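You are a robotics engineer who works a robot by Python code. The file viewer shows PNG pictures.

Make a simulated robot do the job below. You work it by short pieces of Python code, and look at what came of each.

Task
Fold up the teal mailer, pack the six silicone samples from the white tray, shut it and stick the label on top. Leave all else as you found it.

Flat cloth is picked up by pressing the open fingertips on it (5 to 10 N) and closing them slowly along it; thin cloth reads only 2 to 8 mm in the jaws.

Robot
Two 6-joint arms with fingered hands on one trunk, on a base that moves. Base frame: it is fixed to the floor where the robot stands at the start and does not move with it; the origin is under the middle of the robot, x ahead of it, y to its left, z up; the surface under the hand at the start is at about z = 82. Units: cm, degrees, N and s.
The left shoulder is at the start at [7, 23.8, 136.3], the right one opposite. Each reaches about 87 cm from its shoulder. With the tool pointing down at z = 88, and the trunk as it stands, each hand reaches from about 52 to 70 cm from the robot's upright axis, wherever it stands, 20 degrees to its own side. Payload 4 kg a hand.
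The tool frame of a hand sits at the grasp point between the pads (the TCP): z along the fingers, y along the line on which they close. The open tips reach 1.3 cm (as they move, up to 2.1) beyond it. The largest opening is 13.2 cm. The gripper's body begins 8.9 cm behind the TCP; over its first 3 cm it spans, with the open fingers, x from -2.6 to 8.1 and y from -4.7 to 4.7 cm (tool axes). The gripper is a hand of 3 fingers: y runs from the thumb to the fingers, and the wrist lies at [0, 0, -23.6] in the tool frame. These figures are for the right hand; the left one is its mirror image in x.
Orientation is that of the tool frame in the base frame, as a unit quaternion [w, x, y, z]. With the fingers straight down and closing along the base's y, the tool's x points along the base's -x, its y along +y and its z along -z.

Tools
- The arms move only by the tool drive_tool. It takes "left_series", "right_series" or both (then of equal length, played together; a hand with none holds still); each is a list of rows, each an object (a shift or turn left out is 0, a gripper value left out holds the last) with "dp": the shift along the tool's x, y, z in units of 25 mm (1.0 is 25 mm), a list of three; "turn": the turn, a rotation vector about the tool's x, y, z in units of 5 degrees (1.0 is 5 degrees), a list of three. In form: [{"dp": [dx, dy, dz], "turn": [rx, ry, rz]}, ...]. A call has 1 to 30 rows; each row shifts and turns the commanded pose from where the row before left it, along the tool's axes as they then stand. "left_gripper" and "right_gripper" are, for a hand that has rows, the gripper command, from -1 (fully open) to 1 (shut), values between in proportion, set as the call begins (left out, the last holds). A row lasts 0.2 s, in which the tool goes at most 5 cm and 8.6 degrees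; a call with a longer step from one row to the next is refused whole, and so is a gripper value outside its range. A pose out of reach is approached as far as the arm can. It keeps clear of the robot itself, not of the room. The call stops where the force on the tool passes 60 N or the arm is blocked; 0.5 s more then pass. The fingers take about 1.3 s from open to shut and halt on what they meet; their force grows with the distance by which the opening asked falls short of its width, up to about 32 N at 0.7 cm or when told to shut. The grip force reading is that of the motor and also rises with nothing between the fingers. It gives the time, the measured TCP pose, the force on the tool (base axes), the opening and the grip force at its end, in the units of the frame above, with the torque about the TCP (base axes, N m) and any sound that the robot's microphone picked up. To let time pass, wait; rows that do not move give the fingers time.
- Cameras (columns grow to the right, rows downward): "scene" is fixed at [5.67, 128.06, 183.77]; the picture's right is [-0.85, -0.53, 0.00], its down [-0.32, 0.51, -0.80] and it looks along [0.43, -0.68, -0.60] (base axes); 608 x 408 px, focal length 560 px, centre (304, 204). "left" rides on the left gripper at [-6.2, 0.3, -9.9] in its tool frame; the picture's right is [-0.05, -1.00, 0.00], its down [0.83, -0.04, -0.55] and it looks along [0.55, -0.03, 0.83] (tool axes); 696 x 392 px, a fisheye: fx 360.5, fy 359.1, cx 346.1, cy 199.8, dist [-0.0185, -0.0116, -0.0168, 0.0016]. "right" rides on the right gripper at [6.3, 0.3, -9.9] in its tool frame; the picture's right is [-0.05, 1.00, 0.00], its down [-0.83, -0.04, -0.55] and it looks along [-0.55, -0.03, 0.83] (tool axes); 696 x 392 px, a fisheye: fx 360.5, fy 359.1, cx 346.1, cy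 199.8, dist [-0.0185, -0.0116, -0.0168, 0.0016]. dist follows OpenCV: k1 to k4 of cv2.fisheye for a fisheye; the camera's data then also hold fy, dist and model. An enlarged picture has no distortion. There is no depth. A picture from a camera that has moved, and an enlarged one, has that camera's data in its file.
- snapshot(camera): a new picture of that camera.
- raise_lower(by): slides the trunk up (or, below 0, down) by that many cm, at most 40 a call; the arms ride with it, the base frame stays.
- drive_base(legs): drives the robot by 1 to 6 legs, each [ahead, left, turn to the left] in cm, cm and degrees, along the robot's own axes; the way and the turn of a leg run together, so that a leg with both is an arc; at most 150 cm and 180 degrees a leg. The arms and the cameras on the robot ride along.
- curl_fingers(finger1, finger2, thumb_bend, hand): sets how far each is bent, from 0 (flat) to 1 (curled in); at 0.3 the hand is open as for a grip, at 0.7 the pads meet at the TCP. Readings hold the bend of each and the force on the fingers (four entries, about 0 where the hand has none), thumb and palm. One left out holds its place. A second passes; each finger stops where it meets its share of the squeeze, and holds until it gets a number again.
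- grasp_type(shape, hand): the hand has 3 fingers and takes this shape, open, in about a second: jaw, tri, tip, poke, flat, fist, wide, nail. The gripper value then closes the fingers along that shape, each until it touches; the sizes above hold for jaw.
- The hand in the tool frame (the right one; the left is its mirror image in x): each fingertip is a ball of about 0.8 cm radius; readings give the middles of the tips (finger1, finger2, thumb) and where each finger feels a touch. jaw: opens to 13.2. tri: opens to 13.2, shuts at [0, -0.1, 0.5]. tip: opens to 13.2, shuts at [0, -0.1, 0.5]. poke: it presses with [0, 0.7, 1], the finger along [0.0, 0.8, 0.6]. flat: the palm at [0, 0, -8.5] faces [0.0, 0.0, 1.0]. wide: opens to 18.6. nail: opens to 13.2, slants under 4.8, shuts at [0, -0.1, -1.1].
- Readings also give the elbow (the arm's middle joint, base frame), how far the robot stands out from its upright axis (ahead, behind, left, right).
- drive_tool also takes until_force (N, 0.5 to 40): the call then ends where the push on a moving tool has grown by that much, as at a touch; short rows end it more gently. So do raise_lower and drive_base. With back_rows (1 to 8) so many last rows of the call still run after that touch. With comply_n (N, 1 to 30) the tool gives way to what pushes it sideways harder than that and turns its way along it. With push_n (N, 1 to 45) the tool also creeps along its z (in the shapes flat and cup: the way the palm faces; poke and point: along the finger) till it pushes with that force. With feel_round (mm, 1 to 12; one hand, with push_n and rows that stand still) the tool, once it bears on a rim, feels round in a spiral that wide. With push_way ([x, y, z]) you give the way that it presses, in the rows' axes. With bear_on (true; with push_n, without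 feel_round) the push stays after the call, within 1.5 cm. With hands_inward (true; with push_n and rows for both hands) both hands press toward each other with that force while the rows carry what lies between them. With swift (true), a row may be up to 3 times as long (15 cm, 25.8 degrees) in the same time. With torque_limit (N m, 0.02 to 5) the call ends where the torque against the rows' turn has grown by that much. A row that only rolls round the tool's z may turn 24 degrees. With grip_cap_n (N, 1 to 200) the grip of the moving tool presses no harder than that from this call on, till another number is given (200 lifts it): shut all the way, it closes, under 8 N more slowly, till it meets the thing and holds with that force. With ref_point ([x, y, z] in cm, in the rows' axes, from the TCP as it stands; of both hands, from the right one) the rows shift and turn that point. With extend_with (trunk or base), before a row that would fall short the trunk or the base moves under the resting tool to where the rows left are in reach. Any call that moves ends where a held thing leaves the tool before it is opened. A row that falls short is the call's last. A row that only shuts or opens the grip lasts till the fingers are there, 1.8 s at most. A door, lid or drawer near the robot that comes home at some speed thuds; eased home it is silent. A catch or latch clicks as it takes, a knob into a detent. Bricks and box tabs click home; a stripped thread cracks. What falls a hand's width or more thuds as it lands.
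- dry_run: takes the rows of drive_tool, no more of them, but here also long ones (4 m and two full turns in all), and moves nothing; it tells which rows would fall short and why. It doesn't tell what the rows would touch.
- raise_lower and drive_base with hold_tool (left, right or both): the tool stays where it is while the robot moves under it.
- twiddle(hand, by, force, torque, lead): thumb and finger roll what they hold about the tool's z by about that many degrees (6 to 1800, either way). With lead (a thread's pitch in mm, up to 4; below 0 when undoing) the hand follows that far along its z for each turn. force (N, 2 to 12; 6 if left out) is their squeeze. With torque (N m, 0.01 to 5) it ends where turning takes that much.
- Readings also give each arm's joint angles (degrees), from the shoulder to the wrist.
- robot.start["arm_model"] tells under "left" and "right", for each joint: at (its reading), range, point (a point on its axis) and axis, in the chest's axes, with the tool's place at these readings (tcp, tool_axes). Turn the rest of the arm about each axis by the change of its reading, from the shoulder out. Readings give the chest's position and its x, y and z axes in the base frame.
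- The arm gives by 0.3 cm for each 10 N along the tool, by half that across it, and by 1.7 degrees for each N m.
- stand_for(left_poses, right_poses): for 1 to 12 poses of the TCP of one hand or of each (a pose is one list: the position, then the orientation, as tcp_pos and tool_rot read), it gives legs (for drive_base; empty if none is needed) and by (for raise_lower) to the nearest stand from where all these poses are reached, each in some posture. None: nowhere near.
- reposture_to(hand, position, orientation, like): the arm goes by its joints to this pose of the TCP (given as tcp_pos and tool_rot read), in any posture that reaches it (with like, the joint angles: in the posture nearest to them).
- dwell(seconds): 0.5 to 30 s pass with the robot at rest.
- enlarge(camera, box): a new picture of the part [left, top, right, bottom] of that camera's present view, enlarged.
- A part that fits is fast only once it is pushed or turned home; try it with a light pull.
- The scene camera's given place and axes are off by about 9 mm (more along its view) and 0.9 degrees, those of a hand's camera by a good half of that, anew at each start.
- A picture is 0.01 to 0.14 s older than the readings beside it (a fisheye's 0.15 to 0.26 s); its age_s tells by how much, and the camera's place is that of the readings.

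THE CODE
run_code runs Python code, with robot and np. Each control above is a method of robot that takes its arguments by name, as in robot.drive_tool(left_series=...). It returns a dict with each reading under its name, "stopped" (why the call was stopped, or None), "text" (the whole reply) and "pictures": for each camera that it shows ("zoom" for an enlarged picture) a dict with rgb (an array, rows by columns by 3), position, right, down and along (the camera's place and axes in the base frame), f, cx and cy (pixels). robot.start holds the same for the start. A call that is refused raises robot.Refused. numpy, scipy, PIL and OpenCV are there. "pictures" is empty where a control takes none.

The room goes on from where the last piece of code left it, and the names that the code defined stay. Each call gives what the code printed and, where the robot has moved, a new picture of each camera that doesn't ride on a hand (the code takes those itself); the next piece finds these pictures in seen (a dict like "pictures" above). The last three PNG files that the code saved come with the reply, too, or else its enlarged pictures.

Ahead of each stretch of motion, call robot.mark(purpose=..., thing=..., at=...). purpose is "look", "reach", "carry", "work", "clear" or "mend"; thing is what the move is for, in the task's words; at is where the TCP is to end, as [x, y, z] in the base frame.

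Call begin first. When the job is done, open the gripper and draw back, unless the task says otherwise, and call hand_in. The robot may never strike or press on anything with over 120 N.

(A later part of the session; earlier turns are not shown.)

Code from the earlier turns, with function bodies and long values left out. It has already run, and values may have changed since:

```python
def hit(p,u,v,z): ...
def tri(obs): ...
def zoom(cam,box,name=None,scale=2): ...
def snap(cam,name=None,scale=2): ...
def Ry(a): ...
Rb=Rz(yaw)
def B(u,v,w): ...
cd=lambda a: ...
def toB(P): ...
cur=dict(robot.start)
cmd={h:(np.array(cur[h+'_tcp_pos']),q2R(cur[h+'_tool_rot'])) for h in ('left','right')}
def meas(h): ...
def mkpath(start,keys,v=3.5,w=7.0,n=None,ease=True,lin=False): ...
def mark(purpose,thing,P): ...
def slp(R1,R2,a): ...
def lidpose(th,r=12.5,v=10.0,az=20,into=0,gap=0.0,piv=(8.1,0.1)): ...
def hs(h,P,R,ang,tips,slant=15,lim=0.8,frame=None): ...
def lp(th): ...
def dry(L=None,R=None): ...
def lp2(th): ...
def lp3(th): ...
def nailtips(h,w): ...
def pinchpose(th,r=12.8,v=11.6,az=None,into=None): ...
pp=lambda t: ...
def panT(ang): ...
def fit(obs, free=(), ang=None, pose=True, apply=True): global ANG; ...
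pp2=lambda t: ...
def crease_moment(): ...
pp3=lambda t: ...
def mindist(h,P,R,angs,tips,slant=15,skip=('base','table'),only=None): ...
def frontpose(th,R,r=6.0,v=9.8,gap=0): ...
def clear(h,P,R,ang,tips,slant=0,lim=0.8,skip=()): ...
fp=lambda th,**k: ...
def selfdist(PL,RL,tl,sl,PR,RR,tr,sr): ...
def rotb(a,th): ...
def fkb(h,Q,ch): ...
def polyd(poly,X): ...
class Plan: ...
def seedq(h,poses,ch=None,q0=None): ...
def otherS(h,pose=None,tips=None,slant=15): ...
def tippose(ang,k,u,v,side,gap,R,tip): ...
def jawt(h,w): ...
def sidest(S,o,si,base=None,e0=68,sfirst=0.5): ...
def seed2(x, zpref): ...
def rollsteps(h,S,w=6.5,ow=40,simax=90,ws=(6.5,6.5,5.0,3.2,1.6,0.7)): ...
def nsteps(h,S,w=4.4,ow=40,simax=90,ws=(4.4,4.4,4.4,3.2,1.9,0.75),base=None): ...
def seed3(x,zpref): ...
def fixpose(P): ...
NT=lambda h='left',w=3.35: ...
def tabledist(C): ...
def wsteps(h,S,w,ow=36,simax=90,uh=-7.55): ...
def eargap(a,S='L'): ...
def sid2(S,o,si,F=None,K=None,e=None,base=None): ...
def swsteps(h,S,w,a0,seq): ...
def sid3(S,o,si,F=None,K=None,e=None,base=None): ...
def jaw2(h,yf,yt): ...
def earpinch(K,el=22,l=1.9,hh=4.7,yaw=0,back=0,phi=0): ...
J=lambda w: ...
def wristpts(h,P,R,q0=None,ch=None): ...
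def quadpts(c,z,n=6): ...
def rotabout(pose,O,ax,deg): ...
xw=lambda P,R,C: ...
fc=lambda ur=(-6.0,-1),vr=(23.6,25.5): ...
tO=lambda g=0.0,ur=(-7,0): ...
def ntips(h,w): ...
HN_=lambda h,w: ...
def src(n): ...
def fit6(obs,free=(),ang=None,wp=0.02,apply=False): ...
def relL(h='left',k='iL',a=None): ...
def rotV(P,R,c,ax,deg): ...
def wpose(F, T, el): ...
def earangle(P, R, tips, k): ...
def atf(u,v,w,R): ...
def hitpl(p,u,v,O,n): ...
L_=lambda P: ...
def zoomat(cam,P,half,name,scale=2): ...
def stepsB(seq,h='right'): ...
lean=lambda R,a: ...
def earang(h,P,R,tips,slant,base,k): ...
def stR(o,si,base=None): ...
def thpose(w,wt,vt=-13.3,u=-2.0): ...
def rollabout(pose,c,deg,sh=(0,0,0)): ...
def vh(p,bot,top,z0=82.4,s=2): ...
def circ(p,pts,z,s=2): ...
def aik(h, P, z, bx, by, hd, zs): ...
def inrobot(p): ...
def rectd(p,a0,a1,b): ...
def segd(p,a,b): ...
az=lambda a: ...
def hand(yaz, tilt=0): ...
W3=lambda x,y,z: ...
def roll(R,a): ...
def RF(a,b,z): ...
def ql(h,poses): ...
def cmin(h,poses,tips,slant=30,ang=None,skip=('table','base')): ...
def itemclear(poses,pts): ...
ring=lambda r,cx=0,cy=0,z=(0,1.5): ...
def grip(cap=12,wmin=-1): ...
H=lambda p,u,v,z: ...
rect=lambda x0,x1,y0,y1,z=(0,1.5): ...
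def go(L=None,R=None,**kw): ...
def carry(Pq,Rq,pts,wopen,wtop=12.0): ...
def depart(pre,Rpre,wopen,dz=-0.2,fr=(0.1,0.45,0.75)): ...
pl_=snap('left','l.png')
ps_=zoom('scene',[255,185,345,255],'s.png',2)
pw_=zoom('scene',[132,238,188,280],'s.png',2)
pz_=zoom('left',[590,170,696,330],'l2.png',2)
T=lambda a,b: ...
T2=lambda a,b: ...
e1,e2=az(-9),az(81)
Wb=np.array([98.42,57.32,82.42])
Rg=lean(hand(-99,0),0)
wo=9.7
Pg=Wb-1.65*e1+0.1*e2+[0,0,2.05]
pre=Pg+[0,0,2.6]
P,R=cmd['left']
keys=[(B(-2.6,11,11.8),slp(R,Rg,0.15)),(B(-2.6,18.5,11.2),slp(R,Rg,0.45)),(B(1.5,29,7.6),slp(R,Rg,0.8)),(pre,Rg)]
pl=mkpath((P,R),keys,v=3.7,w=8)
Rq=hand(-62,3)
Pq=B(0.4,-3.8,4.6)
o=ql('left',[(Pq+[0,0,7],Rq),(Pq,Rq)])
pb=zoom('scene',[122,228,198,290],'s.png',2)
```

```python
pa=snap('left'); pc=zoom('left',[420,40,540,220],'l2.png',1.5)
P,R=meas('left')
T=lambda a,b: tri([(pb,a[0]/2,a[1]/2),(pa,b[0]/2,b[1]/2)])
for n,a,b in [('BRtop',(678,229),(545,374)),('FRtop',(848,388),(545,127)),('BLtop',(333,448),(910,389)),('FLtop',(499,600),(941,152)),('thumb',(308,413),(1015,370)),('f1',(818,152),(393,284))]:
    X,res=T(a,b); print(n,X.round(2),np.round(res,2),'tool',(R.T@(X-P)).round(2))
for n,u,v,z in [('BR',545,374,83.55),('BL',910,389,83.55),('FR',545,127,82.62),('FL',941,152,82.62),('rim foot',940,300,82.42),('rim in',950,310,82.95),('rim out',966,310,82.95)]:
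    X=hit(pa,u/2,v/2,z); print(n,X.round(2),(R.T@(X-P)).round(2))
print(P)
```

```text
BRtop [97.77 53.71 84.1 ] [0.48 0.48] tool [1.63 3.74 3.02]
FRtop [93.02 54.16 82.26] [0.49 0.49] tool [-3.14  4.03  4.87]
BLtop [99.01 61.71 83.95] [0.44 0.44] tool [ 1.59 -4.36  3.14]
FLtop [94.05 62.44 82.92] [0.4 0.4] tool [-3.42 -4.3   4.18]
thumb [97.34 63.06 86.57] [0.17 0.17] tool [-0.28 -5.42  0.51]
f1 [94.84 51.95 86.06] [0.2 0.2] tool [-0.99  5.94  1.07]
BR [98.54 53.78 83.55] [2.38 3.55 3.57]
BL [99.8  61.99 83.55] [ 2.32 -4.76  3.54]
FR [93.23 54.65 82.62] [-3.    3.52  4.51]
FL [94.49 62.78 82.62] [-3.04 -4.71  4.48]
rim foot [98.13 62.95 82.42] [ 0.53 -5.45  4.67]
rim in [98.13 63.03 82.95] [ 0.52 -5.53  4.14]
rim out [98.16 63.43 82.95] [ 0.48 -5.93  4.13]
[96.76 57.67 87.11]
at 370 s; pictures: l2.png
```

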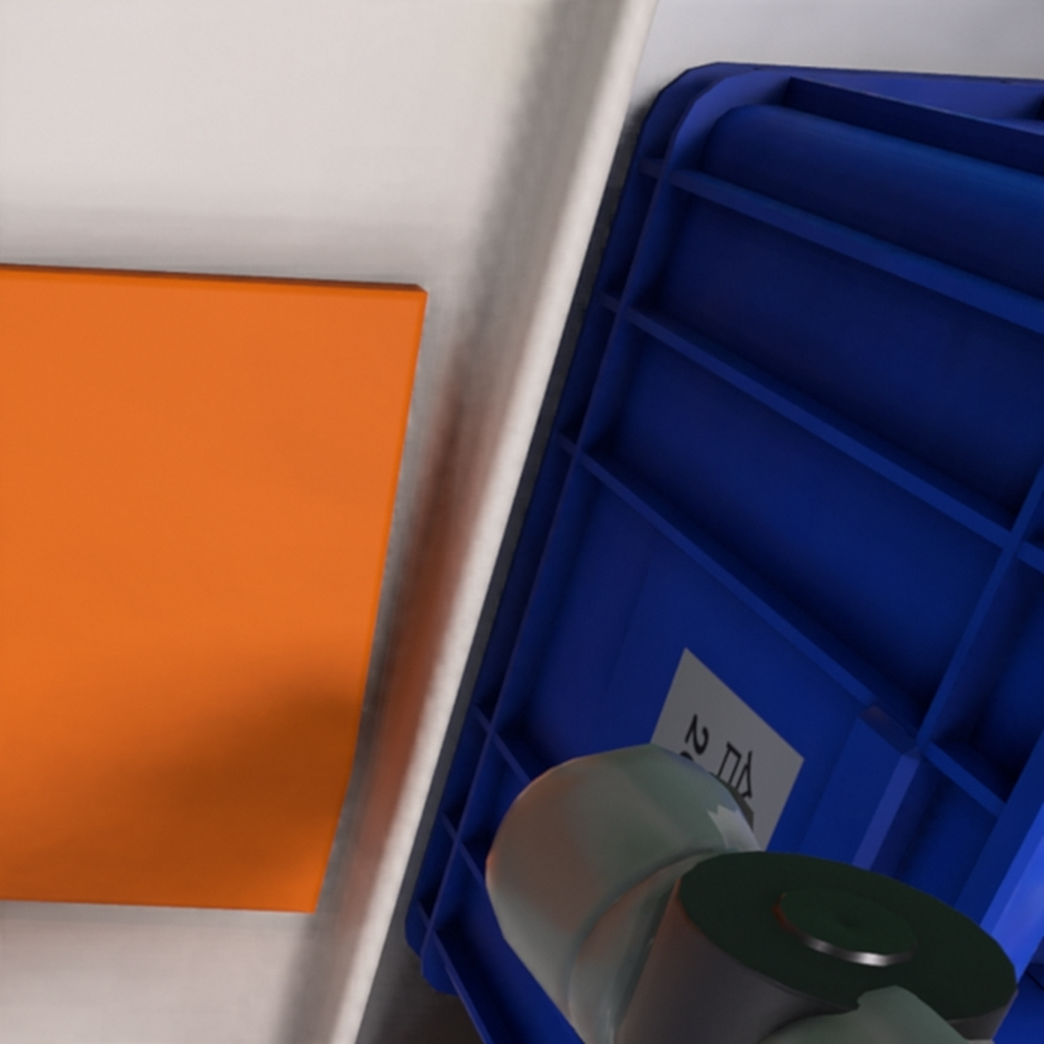

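```python
P,R=cmd['left']; Pm=meas('left')[0]
X,Y=R[:,0],R[:,1]
P1=Pm+0.75*X-0.12*Y; P1[2]=84.85
mark('reach','silicone sample (orange wedge)',P1+0.75*Y-[0,0,0.8])
r=go(L=mkpath((P,R),[(P1+[0,0,0.8],R),(P1,R)],n=4),until_force=2.5)
if not r['stopped']:
    P2=P1+0.8*Y
    r=go(L=mkpath((P1,R),[(P2,R)],n=3,ease=False)+mkpath((P2,R),[(P2-[0,0,1.2],R)],n=4,ease=False),lg=1-8.9/6.6,until_force=2.0)
print(meas('left')[0],cur['left_fingertips'])
pb=zoom('scene',[122,228,198,290],'s.png',2); pa=snap('left','l.png')
```

```text
t 372.0 stopped: None
left B [ 7.87 40.94  2.85] err [ 0.04 -0.07  0.  ] 0.13 F [ 0.56 -0.37  0.2 ] w 9.45 ff [0.0, 0.0, 0.0, 0.0, 0.1, 0.0] q [-23.4  52.5  50.2  76.6 -48.4 -79.9]
   | left joints allow a turn about the tool's z of: [90.0, -250.0]
t 373.5 stopped: stopped in row 5 (left hand): the force on the tool changed by as much as was asked; the commanded pose now lies on the row's line, as far along as the tool got
left B [ 8.18 39.98  2.79] err [ 0.07 -0.29  1.14] 0.13 F [-0.84  1.25  1.  ] w 8.92 ff [0.1, 0.0, 0.0, 0.1, 0.1, 0.0] q [-23.1  52.3  51.3  75.2 -48.7 -78.2]
   | left joints allow a turn about the tool's z of: [90.0, -250.0] | stopped in row 5 (left hand): the force on the tool changed by as much as was asked; the commanded pose now lies on the row's line, as far along as the tool got
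[97.31 56.6  84.79] [[-1.25, 5.16, 0.44], [1.16, 5.28, 0.47], [0.02, -5.44, 0.39]]
at 373 s; pictures: scene, s.png, l.png
```

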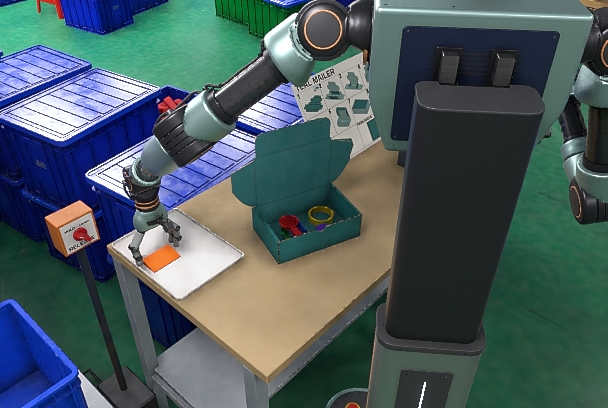

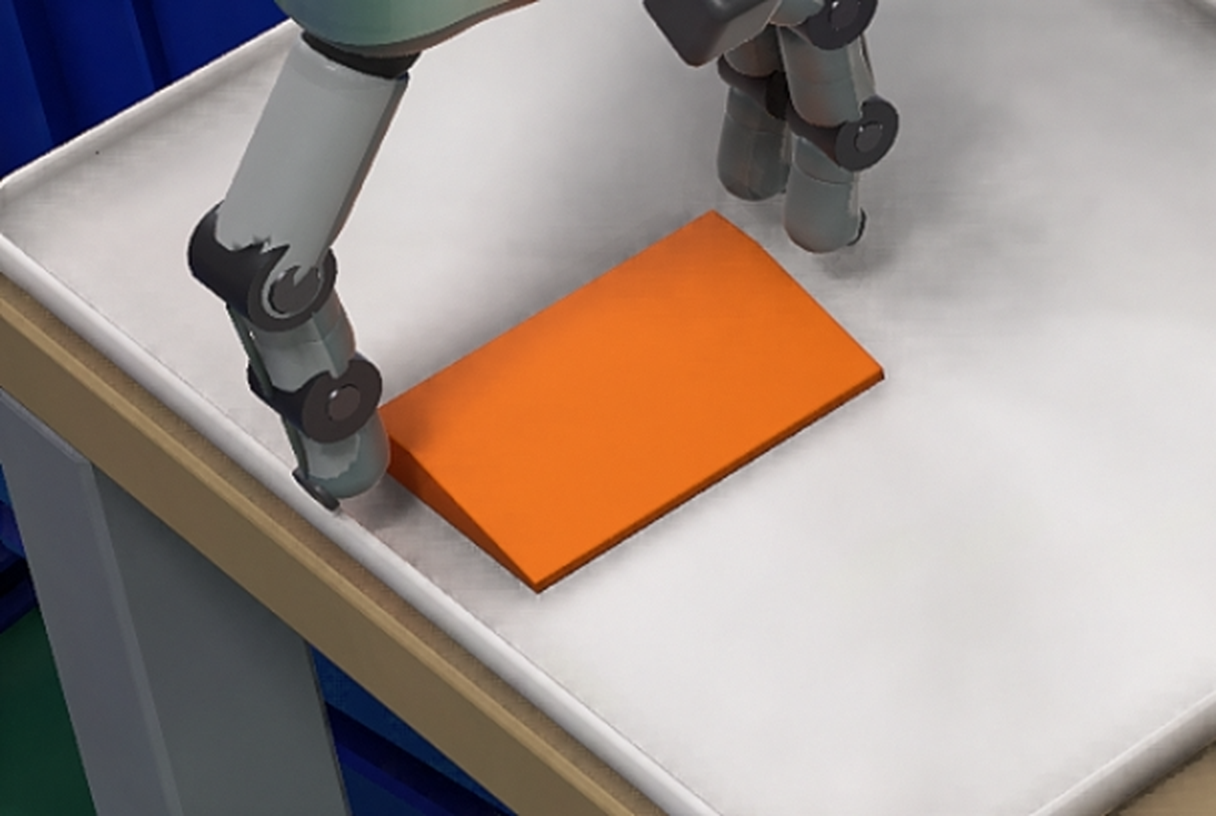

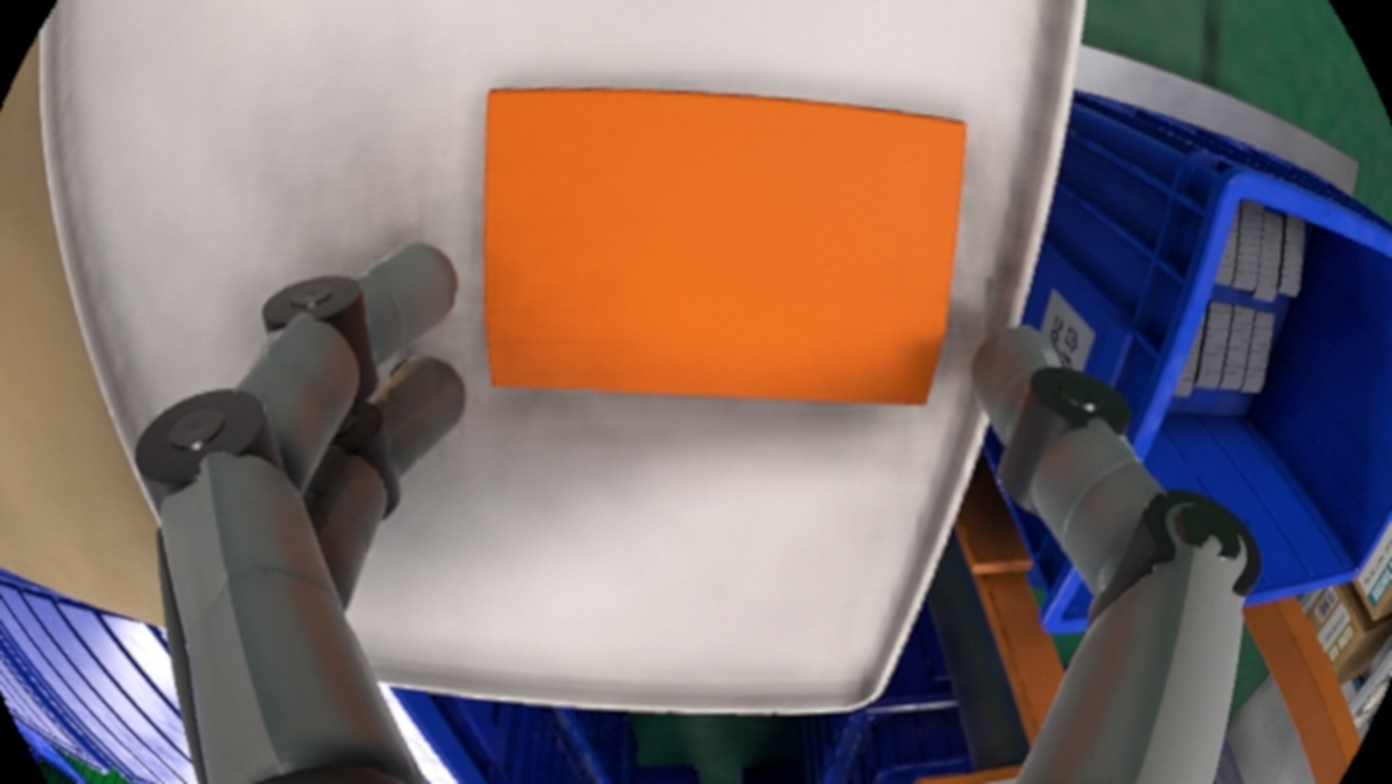

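```python
P,R=cmd['left']; Pm=meas('left')[0]
r=go(L=mkpath((P,R),[(Pm+0.08*X-0.05*Y-[0,0,1.2],R)],n=4,ease=False),until_force=2.5)
print(meas('left')[0])
r=go(L=[cmd['left']]*5,lg=1,grip_cap_n=4,push_n=3)
print(meas('left')[0],cur['left_fingertips'],cur['left_grasp_force'])
pb=zoom('scene',[122,228,198,290],'s.png',2); pa=snap('left','l.png')
```

```text
t 374.6 stopped: stopped in row 3 (left hand): the force on the tool changed by as much as was asked; the commanded pose now lies on the row's line, as far along as the tool got
left B [ 8.06 40.11  2.53] err [-0.18  0.05  0.94] 0.23 F [1.65 0.14 0.6 ] w 8.94 ff [0.1, 0.0, 0.1, 0.0, 0.8, 0.0] q [-22.2  51.7  50.4  74.4 -48.9 -78.5]
   | left_touch: [-, -, [0.11, -6.02, 1.37]] | left joints allow a turn about the tool's z of: [90.0, -250.0] | stopped in row 3 (left hand): the force on the tool changed by as much as was asked; the commanded pose now lies on the row's line, as far along as the tool got
[97.27 56.77 84.53]
t 376.7 stopped: None
left B [ 8.22 40.11  2.38] err [ 0.16  0.   -0.15] 0.23 F [ 0.36 -0.83  3.6 ] w 7.63 ff [2.3, 2.0, 0.0, 0.0, 4.0, 0.0] q [-21.6  51.5  49.5  74.6 -48.9 -79.4]
   | left_mean force: [0.3, -0.35, 3.1] | left_touch: [[-1.0, 4.01, 0.86], [1.14, 3.97, 0.7], [-0.02, -4.37, 0.68]] | right_mean force: [-0.23, -0.24, -0.15] | left joints allow a turn about the tool's z of: [90.0, -250.0]
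[97.41 56.69 84.38] [[-1.17, 4.48, 0.53], [1.19, 4.52, 0.47], [-0.02, -5.0, 0.31]] 3.8
at 377 s; pictures: scene, s.png, l.png
```

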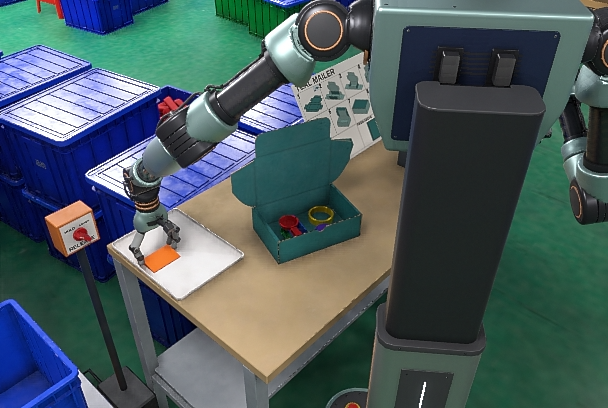

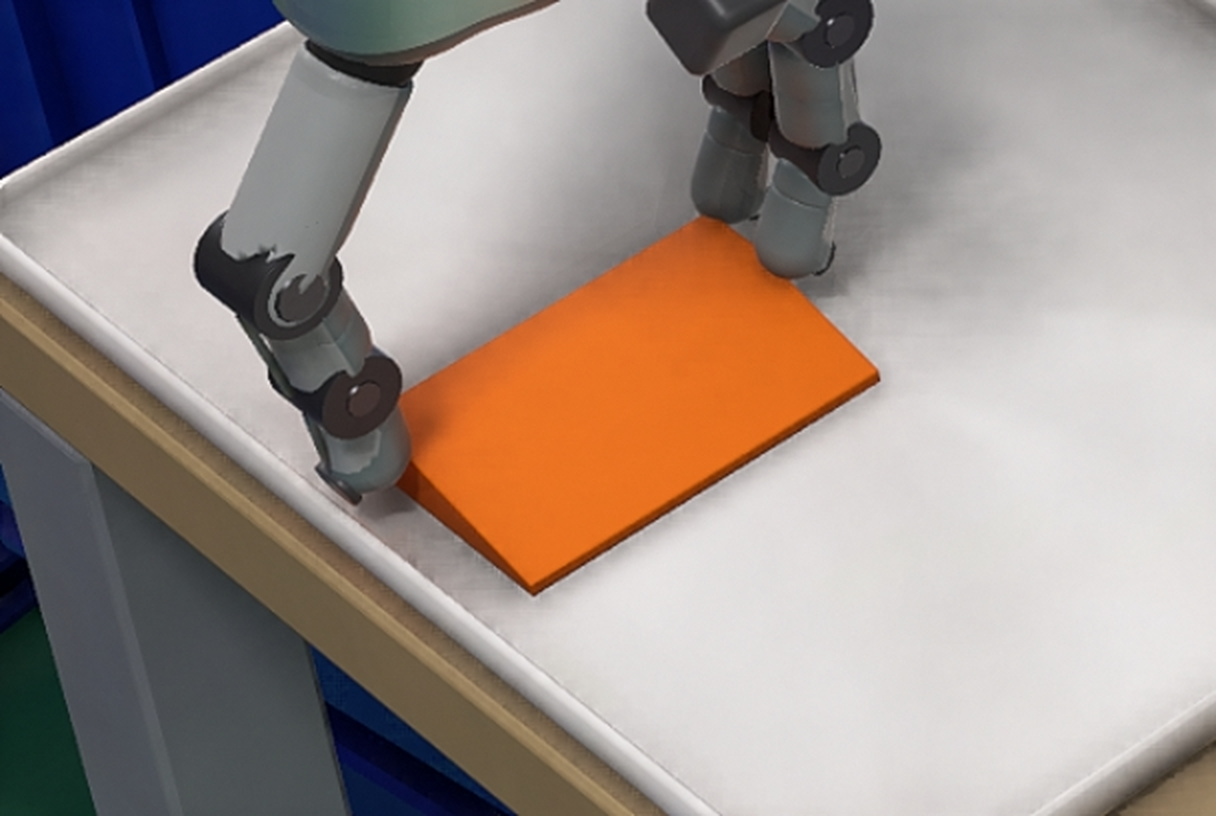

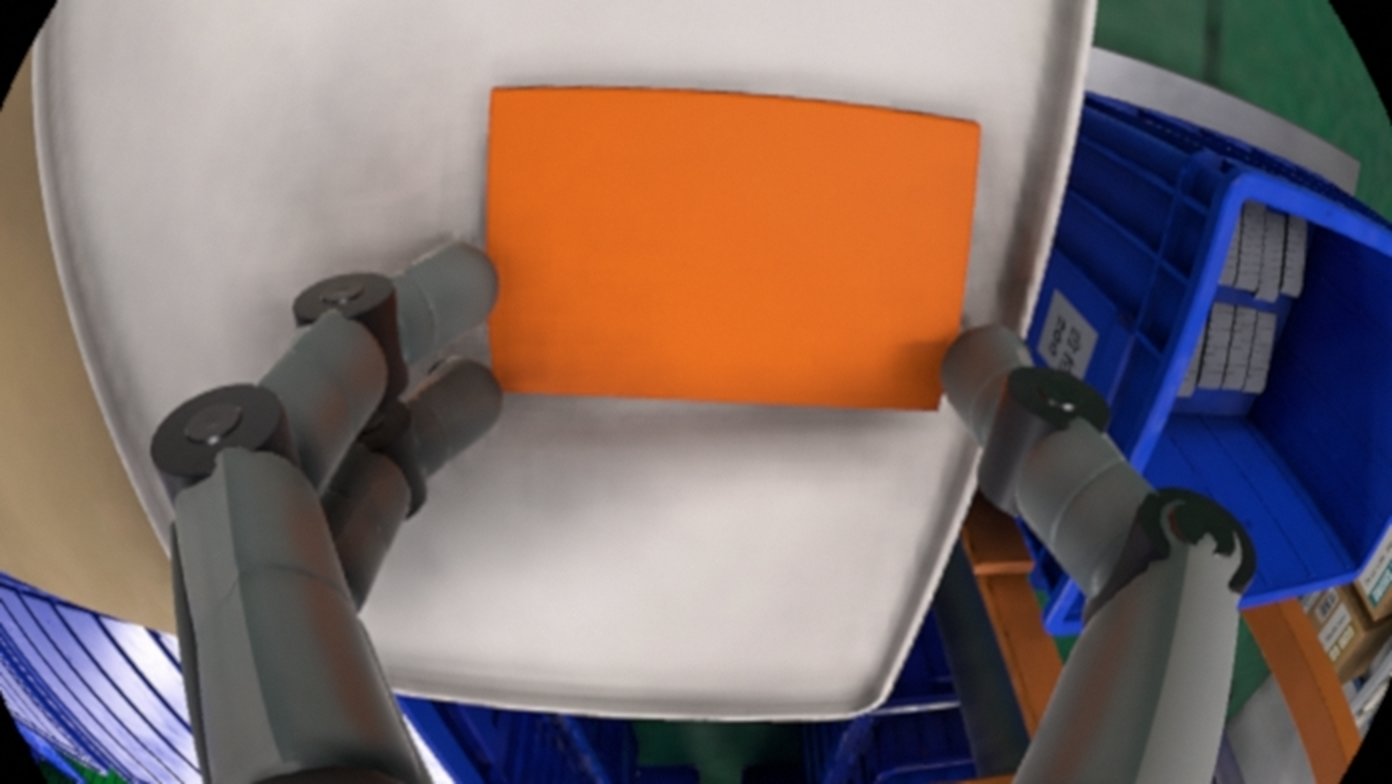

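```python
P,R=cmd['left']; Pm=meas('left')[0]
mark('mend','silicone sample (orange wedge)',Pm+0.6*Y-[0,0,0.5])
P1=Pm+0.8*Y+[0,0,0.03]
r=go(L=mkpath((P,R),[(P1,R)],n=2,ease=False))
print(cur['left_fingertips'])
t=np.array(cur['left_fingertips']); off=(t[:2,1].mean()+t[2,1]+0.08)/2
P2=meas('left')[0]+off*Y-0.1*X
r=go(L=[(P2,R)]*2+mkpath((P2,R),[(P2-[0,0,1.0],R)],n=4,ease=False),lg=1-9.1/6.6,until_force=3)
print(meas('left')[0],cur['left_fingertips'])
pb=zoom('scene',[122,228,198,290],'s.png',2); pa=snap('left','l.png')
```

```text
t 377.4 stopped: None
left B [ 8.31 39.57  2.58] err [-0.21  0.21  0.17] 0.26 F [0.07 1.89 3.4 ] w 7.52 ff [1.8, 1.6, 0.0, 0.1, 5.2, 0.1] q [-21.6  51.4  50.9  73.1 -49.2 -77.5]
   | left_touch: [[-0.97, 3.92, 0.97], [1.02, 3.88, 0.68], [0.05, -4.5, 0.79]] | left joints allow a turn about the tool's z of: [90.0, -250.0]
[[-1.23, 4.4, 0.5], [1.17, 4.59, 0.5], [0.04, -5.05, 0.39]]
t 378.8 stopped: stopped in row 4 (left hand): the force on the tool changed by as much as was asked; the commanded pose now lies on the row's line, as far along as the tool got
left B [ 7.94 39.82  2.4 ] err [-0.19  0.07  0.82] 0.34 F [ 0.13 -0.62  1.3 ] w 9.11 ff [0.0, 0.0, 0.1, 0.0, 2.3, 0.0] q [-22.2  51.4  50.9  73.5 -48.9 -77.7]
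   | left_touch: [-, -, [-0.01, -5.76, 1.26]] | left joints allow a turn about the tool's z of: [90.0, -250.0] | stopped in row 4 (left hand): the force on the tool changed by as much as was asked; the commanded pose now lies on the row's line, as far along as the tool got
[97.02 56.58 84.4 ] [[-1.23, 5.28, 0.54], [1.29, 5.34, 0.57], [-0.01, -5.47, 0.37]]
at 379 s; pictures: scene, s.png, l.png
```

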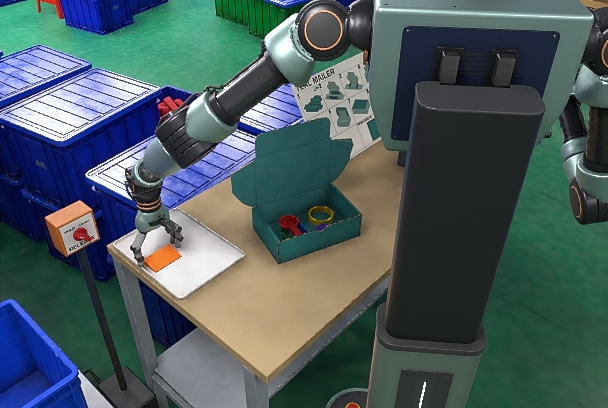

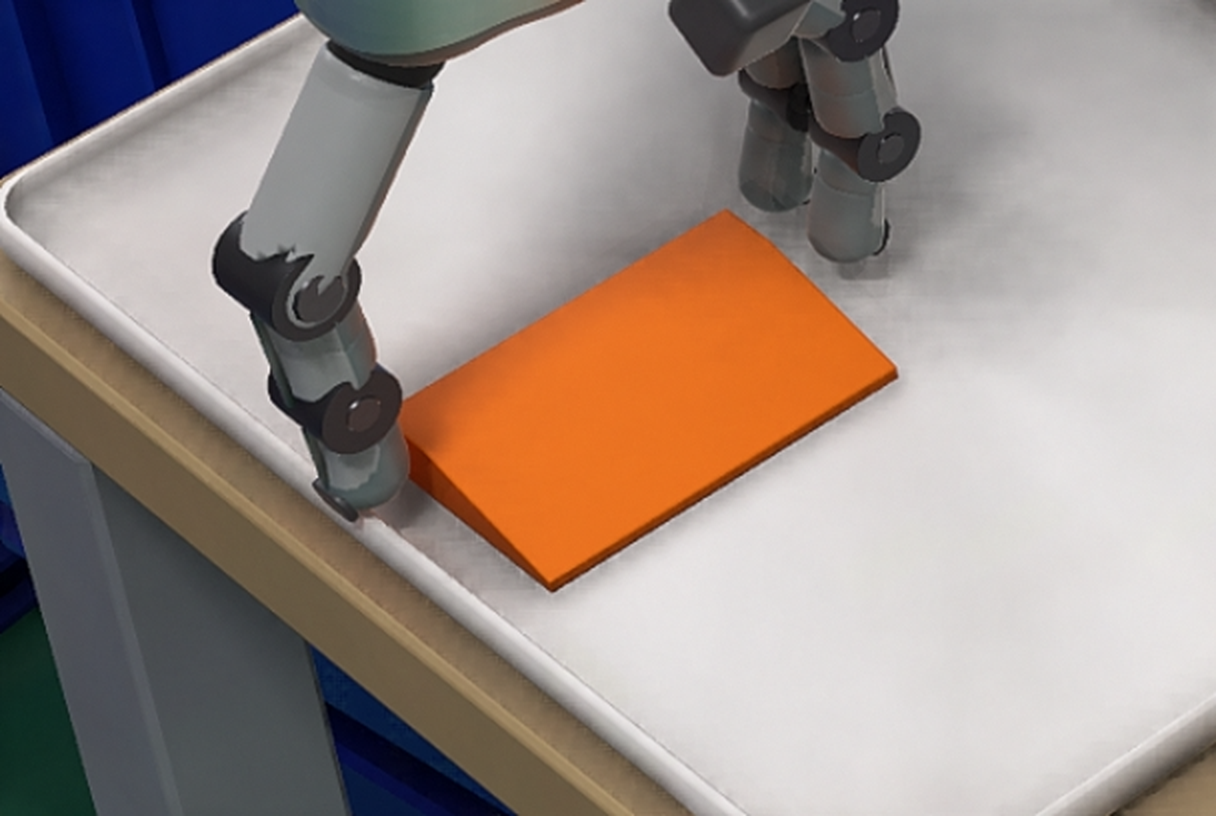

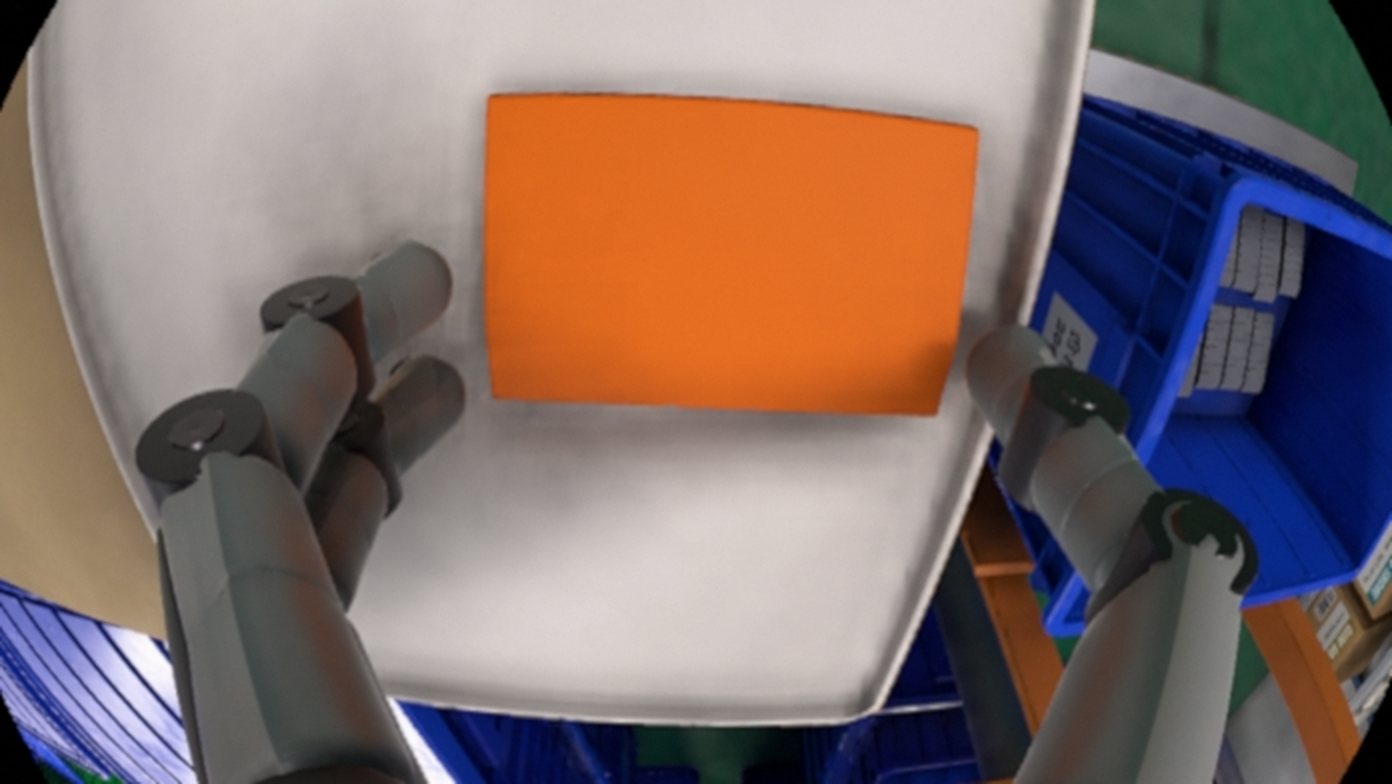

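```python
P,R=cmd['left']; Pm=meas('left')[0]
P0=Pm+[0,0,0.08]+0.1*X
mark('mend','silicone sample (orange wedge)',P0+1.1*Y-[0,0,0.6])
pl=[(P0+0.15*Y,R),(P0+0.6*Y,R),(P0+1.1*Y,R),(P0+1.45*Y,R),(P0+1.5*Y,R),(P0+1.2*Y,R)]
r=go(L=pl)
P2=P0+1.12*Y
r=go(L=mkpath(cmd['left'],[(P2-[0,0,1.1],R)],n=4,ease=False),until_force=3)
print(meas('left')[0],cur['left_fingertips'])
pb=zoom('scene',[122,228,198,290],'s.png',2); pa=snap('left','l.png')
```

```text
t 380.5 stopped: None
left B [ 8.6  38.68  2.44] err [ 0.13 -0.05 -0.04] 0.11 F [ 0.2  -0.35  2.7 ] w 9.15 ff [0.0, 0.0, 0.1, 0.0, 3.3, 0.1] q [-21.5  51.1  52.3  71.7 -49.6 -75.6]
   | left_touch: [-, -, [-0.1, -5.58, 1.3]] | left joints allow a turn about the tool's z of: [90.0, -240.0]
t 381.5 stopped: stopped in row 3 (left hand): the force on the tool changed by as much as was asked; the commanded pose now lies on the row's line, as far along as the tool got
left B [ 8.6  38.72  2.4 ] err [ 0.16 -0.09  1.02] 0.16 F [1.   0.46 1.2 ] w 9.09 ff [0.1, 0.0, 0.0, 0.0, 1.0, 0.0] q [-21.4  51.1  52.4  71.1 -49.8 -75.1]
   | left_touch: [-, -, [0.01, -5.39, 1.25]] | left joints allow a turn about the tool's z of: [90.0, -240.0] | stopped in row 3 (left hand): the force on the tool changed by as much as was asked; the commanded pose now lies on the row's line, as far along as the tool got
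[97.04 55.3  84.4 ] [[-1.23, 5.28, 0.54], [1.29, 5.34, 0.57], [-0.07, -5.42, 0.47]]
at 381 s; pictures: scene, s.png, l.png
```

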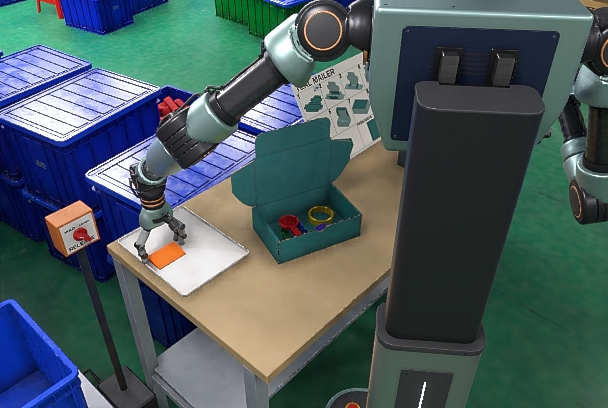

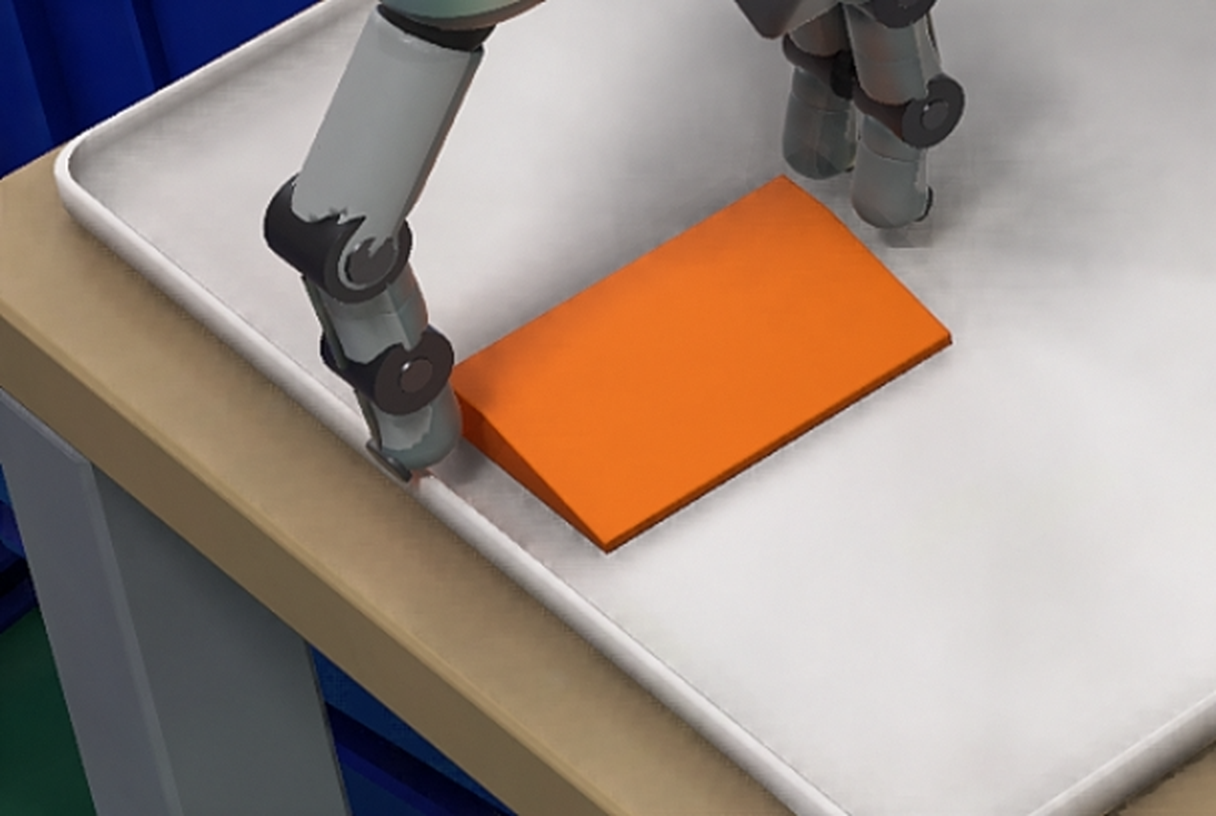

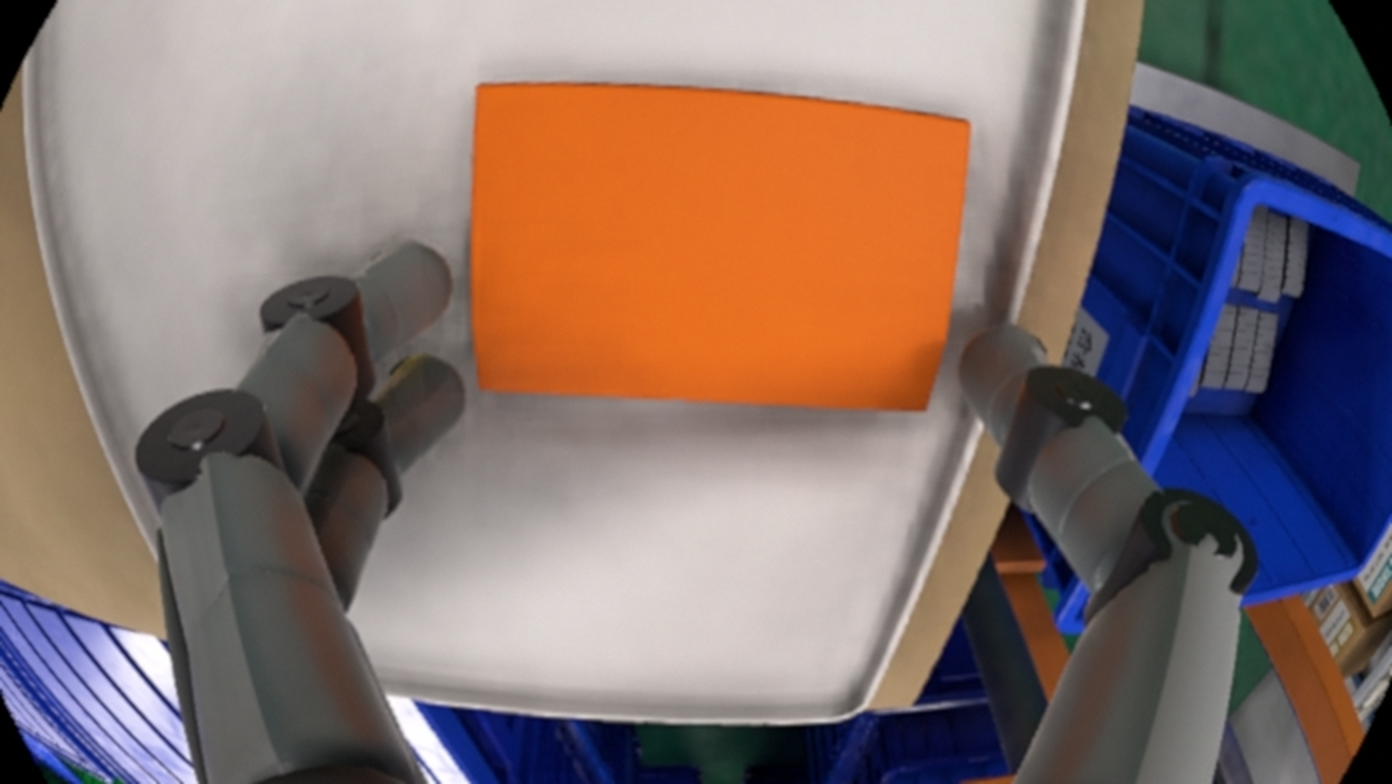

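```python
P,R=cmd['left']; Pm=meas('left')[0]; print(P-Pm)
def S(s,z): 
    p=Pm+s*Y; p[2]=z; return (p,R)
mark('mend','silicone sample (orange wedge)',S(1.8,84.66)[0])
r=go(L=[S(-0.05,84.85),S(0.2,84.9),S(0.5,84.8),S(0.55,84.68)])
print(meas('left')[0])
dz=84.66-meas('left')[0][2]+0.02
r=go(L=[S(s,84.68+dz) for s in (0.95,1.4,1.85,2.2,2.25,1.85)],until_force=3)
print(meas('left')[0],cur['left_fingertips'])
pb=zoom('scene',[122,228,198,290],'s.png',2); pa=snap('left','l.png')
```

```text
[0. 0. 0.]
t 382.5 stopped: None
left B [ 8.67 38.17  2.54] err [-0.12 -0.03 -0.14] 0.16 F [1.23 0.48 0.9 ] w 9.12 ff [0.0, 0.1, 0.0, 0.0, 0.0, 0.1] q [-22.   51.4  53.9  70.9 -50.  -73.8]
   | left joints allow a turn about the tool's z of: [90.0, -240.0]
[96.83 54.79 84.54]
t 384.2 stopped: None
left B [ 9.34 37.04  2.7 ] err [ 0.07  0.05 -0.12] 0.16 F [-0.41  0.11 -0.1 ] w 9.12 ff [0.0, 0.0, 0.0, 0.0, 0.3, 0.0] q [-21.5  51.1  55.9  68.7 -50.9 -71.1]
   | left joints allow a turn about the tool's z of: [100.0, -240.0]
[96.84 53.48 84.7 ] [[-1.23, 5.28, 0.54], [1.29, 5.34, 0.57], [-0.02, -5.41, 0.45]]
at 384 s; pictures: scene, s.png, l.png
```

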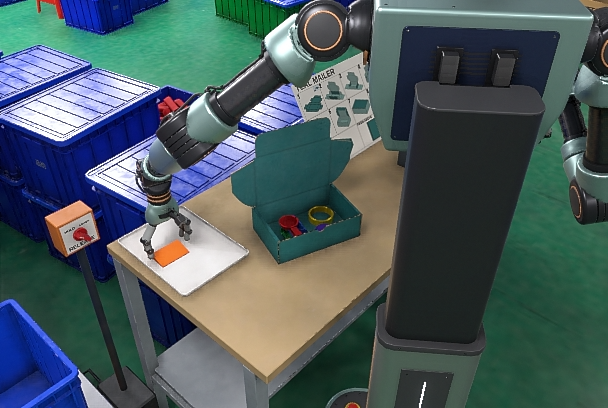

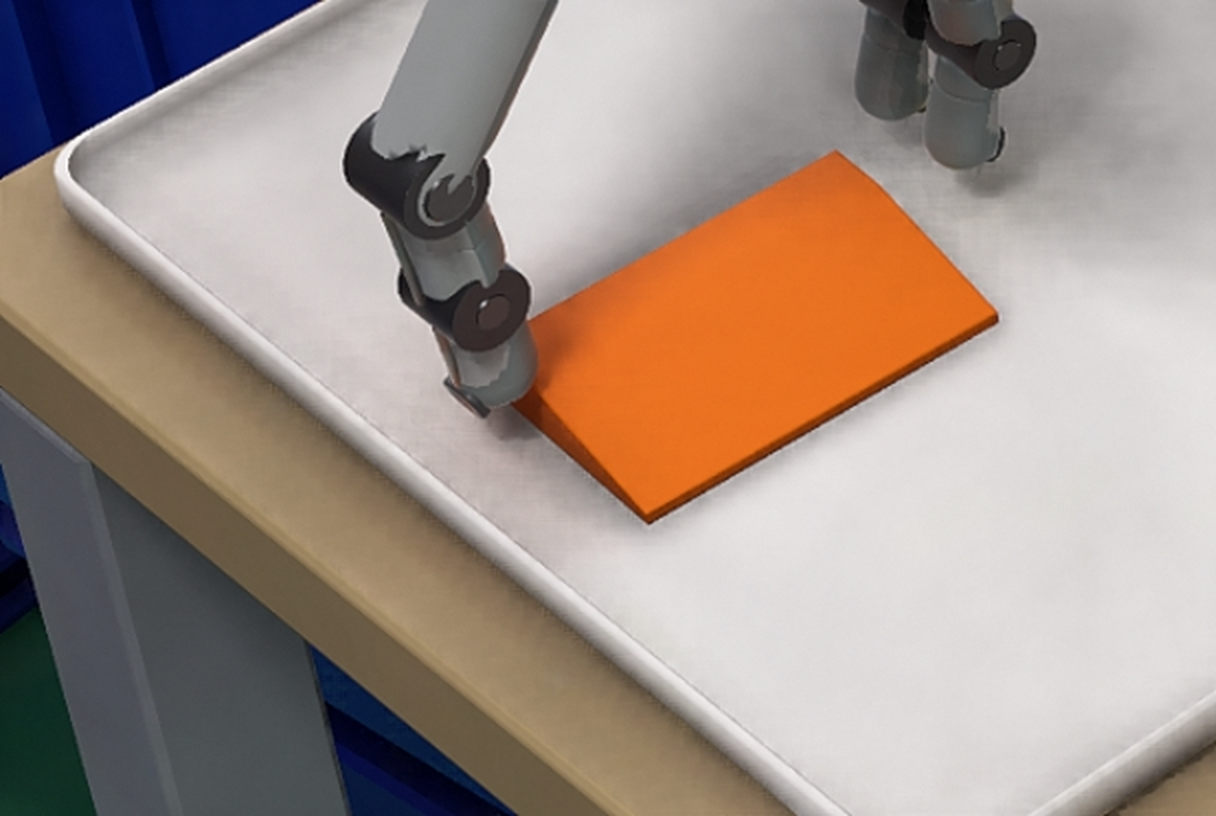

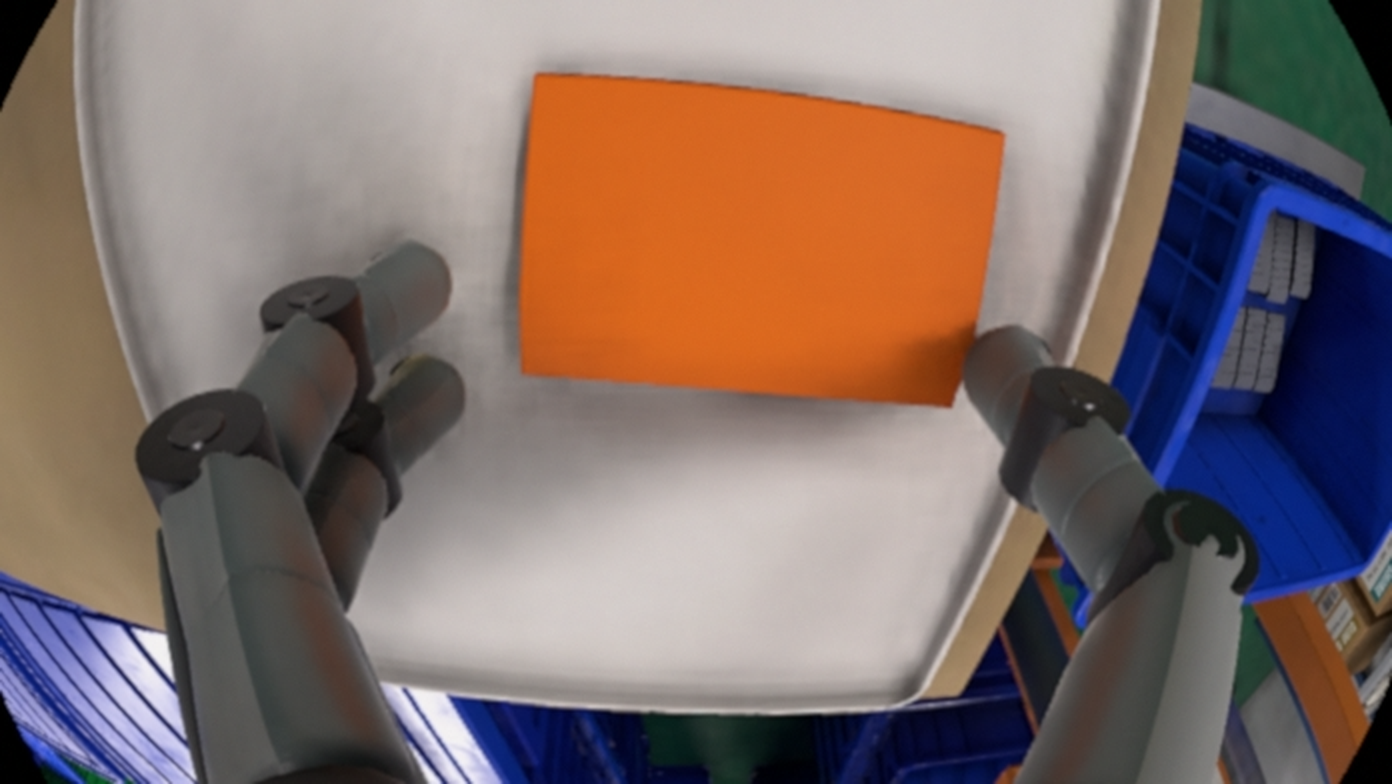

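```python
pa=snap('left'); P,R=meas('left')
for n,u,v,z in [('BR',523,373,83.7),('BL',952,407,83.7),('FR',536,75,82.75),('FL',1004,135,82.75),('rim in',1072,330,83.15),('rim out',1086,330,83.15),('foot',1058,320,82.55)]:
    X_=hit(pa,u/2,v/2,z); print(n,X_.round(2),(R.T@(X_-P)).round(2))
```

```text
BR [97.03 49.99 83.7 ] [0.73 3.42 0.99]
BL [98.71 58.07 83.7 ] [ 1.13 -4.82  1.02]
FR [91.84 51.08 82.75] [-4.56  3.15  1.94]
FL [93.53 59.11 82.75] [-4.14 -5.04  1.97]
rim in [97.49 60.84 83.15] [-0.5  -7.37  1.58]
rim out [97.51 61.2  83.15] [-0.53 -7.72  1.58]
foot [97.57 60.81 82.55] [-0.41 -7.34  2.18]
at 384 s; pictures: none, as the robot has not moved
```

```python
Pm=meas('left')[0]; R2=hand(-101.7,0); X2,Y2=R2[:,0],R2[:,1]
P1=Pm-0.55*X-0.47*Y
mark('reach','silicone sample (orange wedge)',P1-[0,0,0.75])
r=go(L=[(Pm-0.3*X-0.35*Y+[0,0,0.05],slp(cmd['left'][1],R2,0.6)),(P1,R2)]+mkpath((P1,R2),[(P1-[0,0,1.2],R2)],n=4,ease=False),until_force=3)
print(meas('left')[0],cur['left_fingertips'])
pb=zoom('scene',[122,228,198,290],'s.png',2)
```

```text
t 386.1 stopped: stopped in row 6 (left hand): the force on the tool changed by as much as was asked; the commanded pose now lies on the row's line, as far along as the tool got
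left B [ 8.6  37.26  1.8 ] err [-0.06 -0.02  0.3 ] 0.61 F [-0.93 -0.19  0.8 ] w 9.11 ff [0.0, 0.9, 0.1, 0.0, 0.0, 0.0] q [-20.7  49.8  53.1  69.9 -49.7 -76.7]
   | left_touch: [-, [1.18, 5.62, 1.41], -] | left joints allow a turn about the tool's z of: [90.0, -250.0] | stopped in row 6 (left hand): the force on the tool changed by as much as was asked; the commanded pose now lies on the row's line, as far along as the tool got
[96.31 54.04 83.8 ] [[-1.23, 5.28, 0.54], [1.18, 5.27, 0.52], [0.02, -5.5, 0.41]]
at 386 s; pictures: scene, s.png
```

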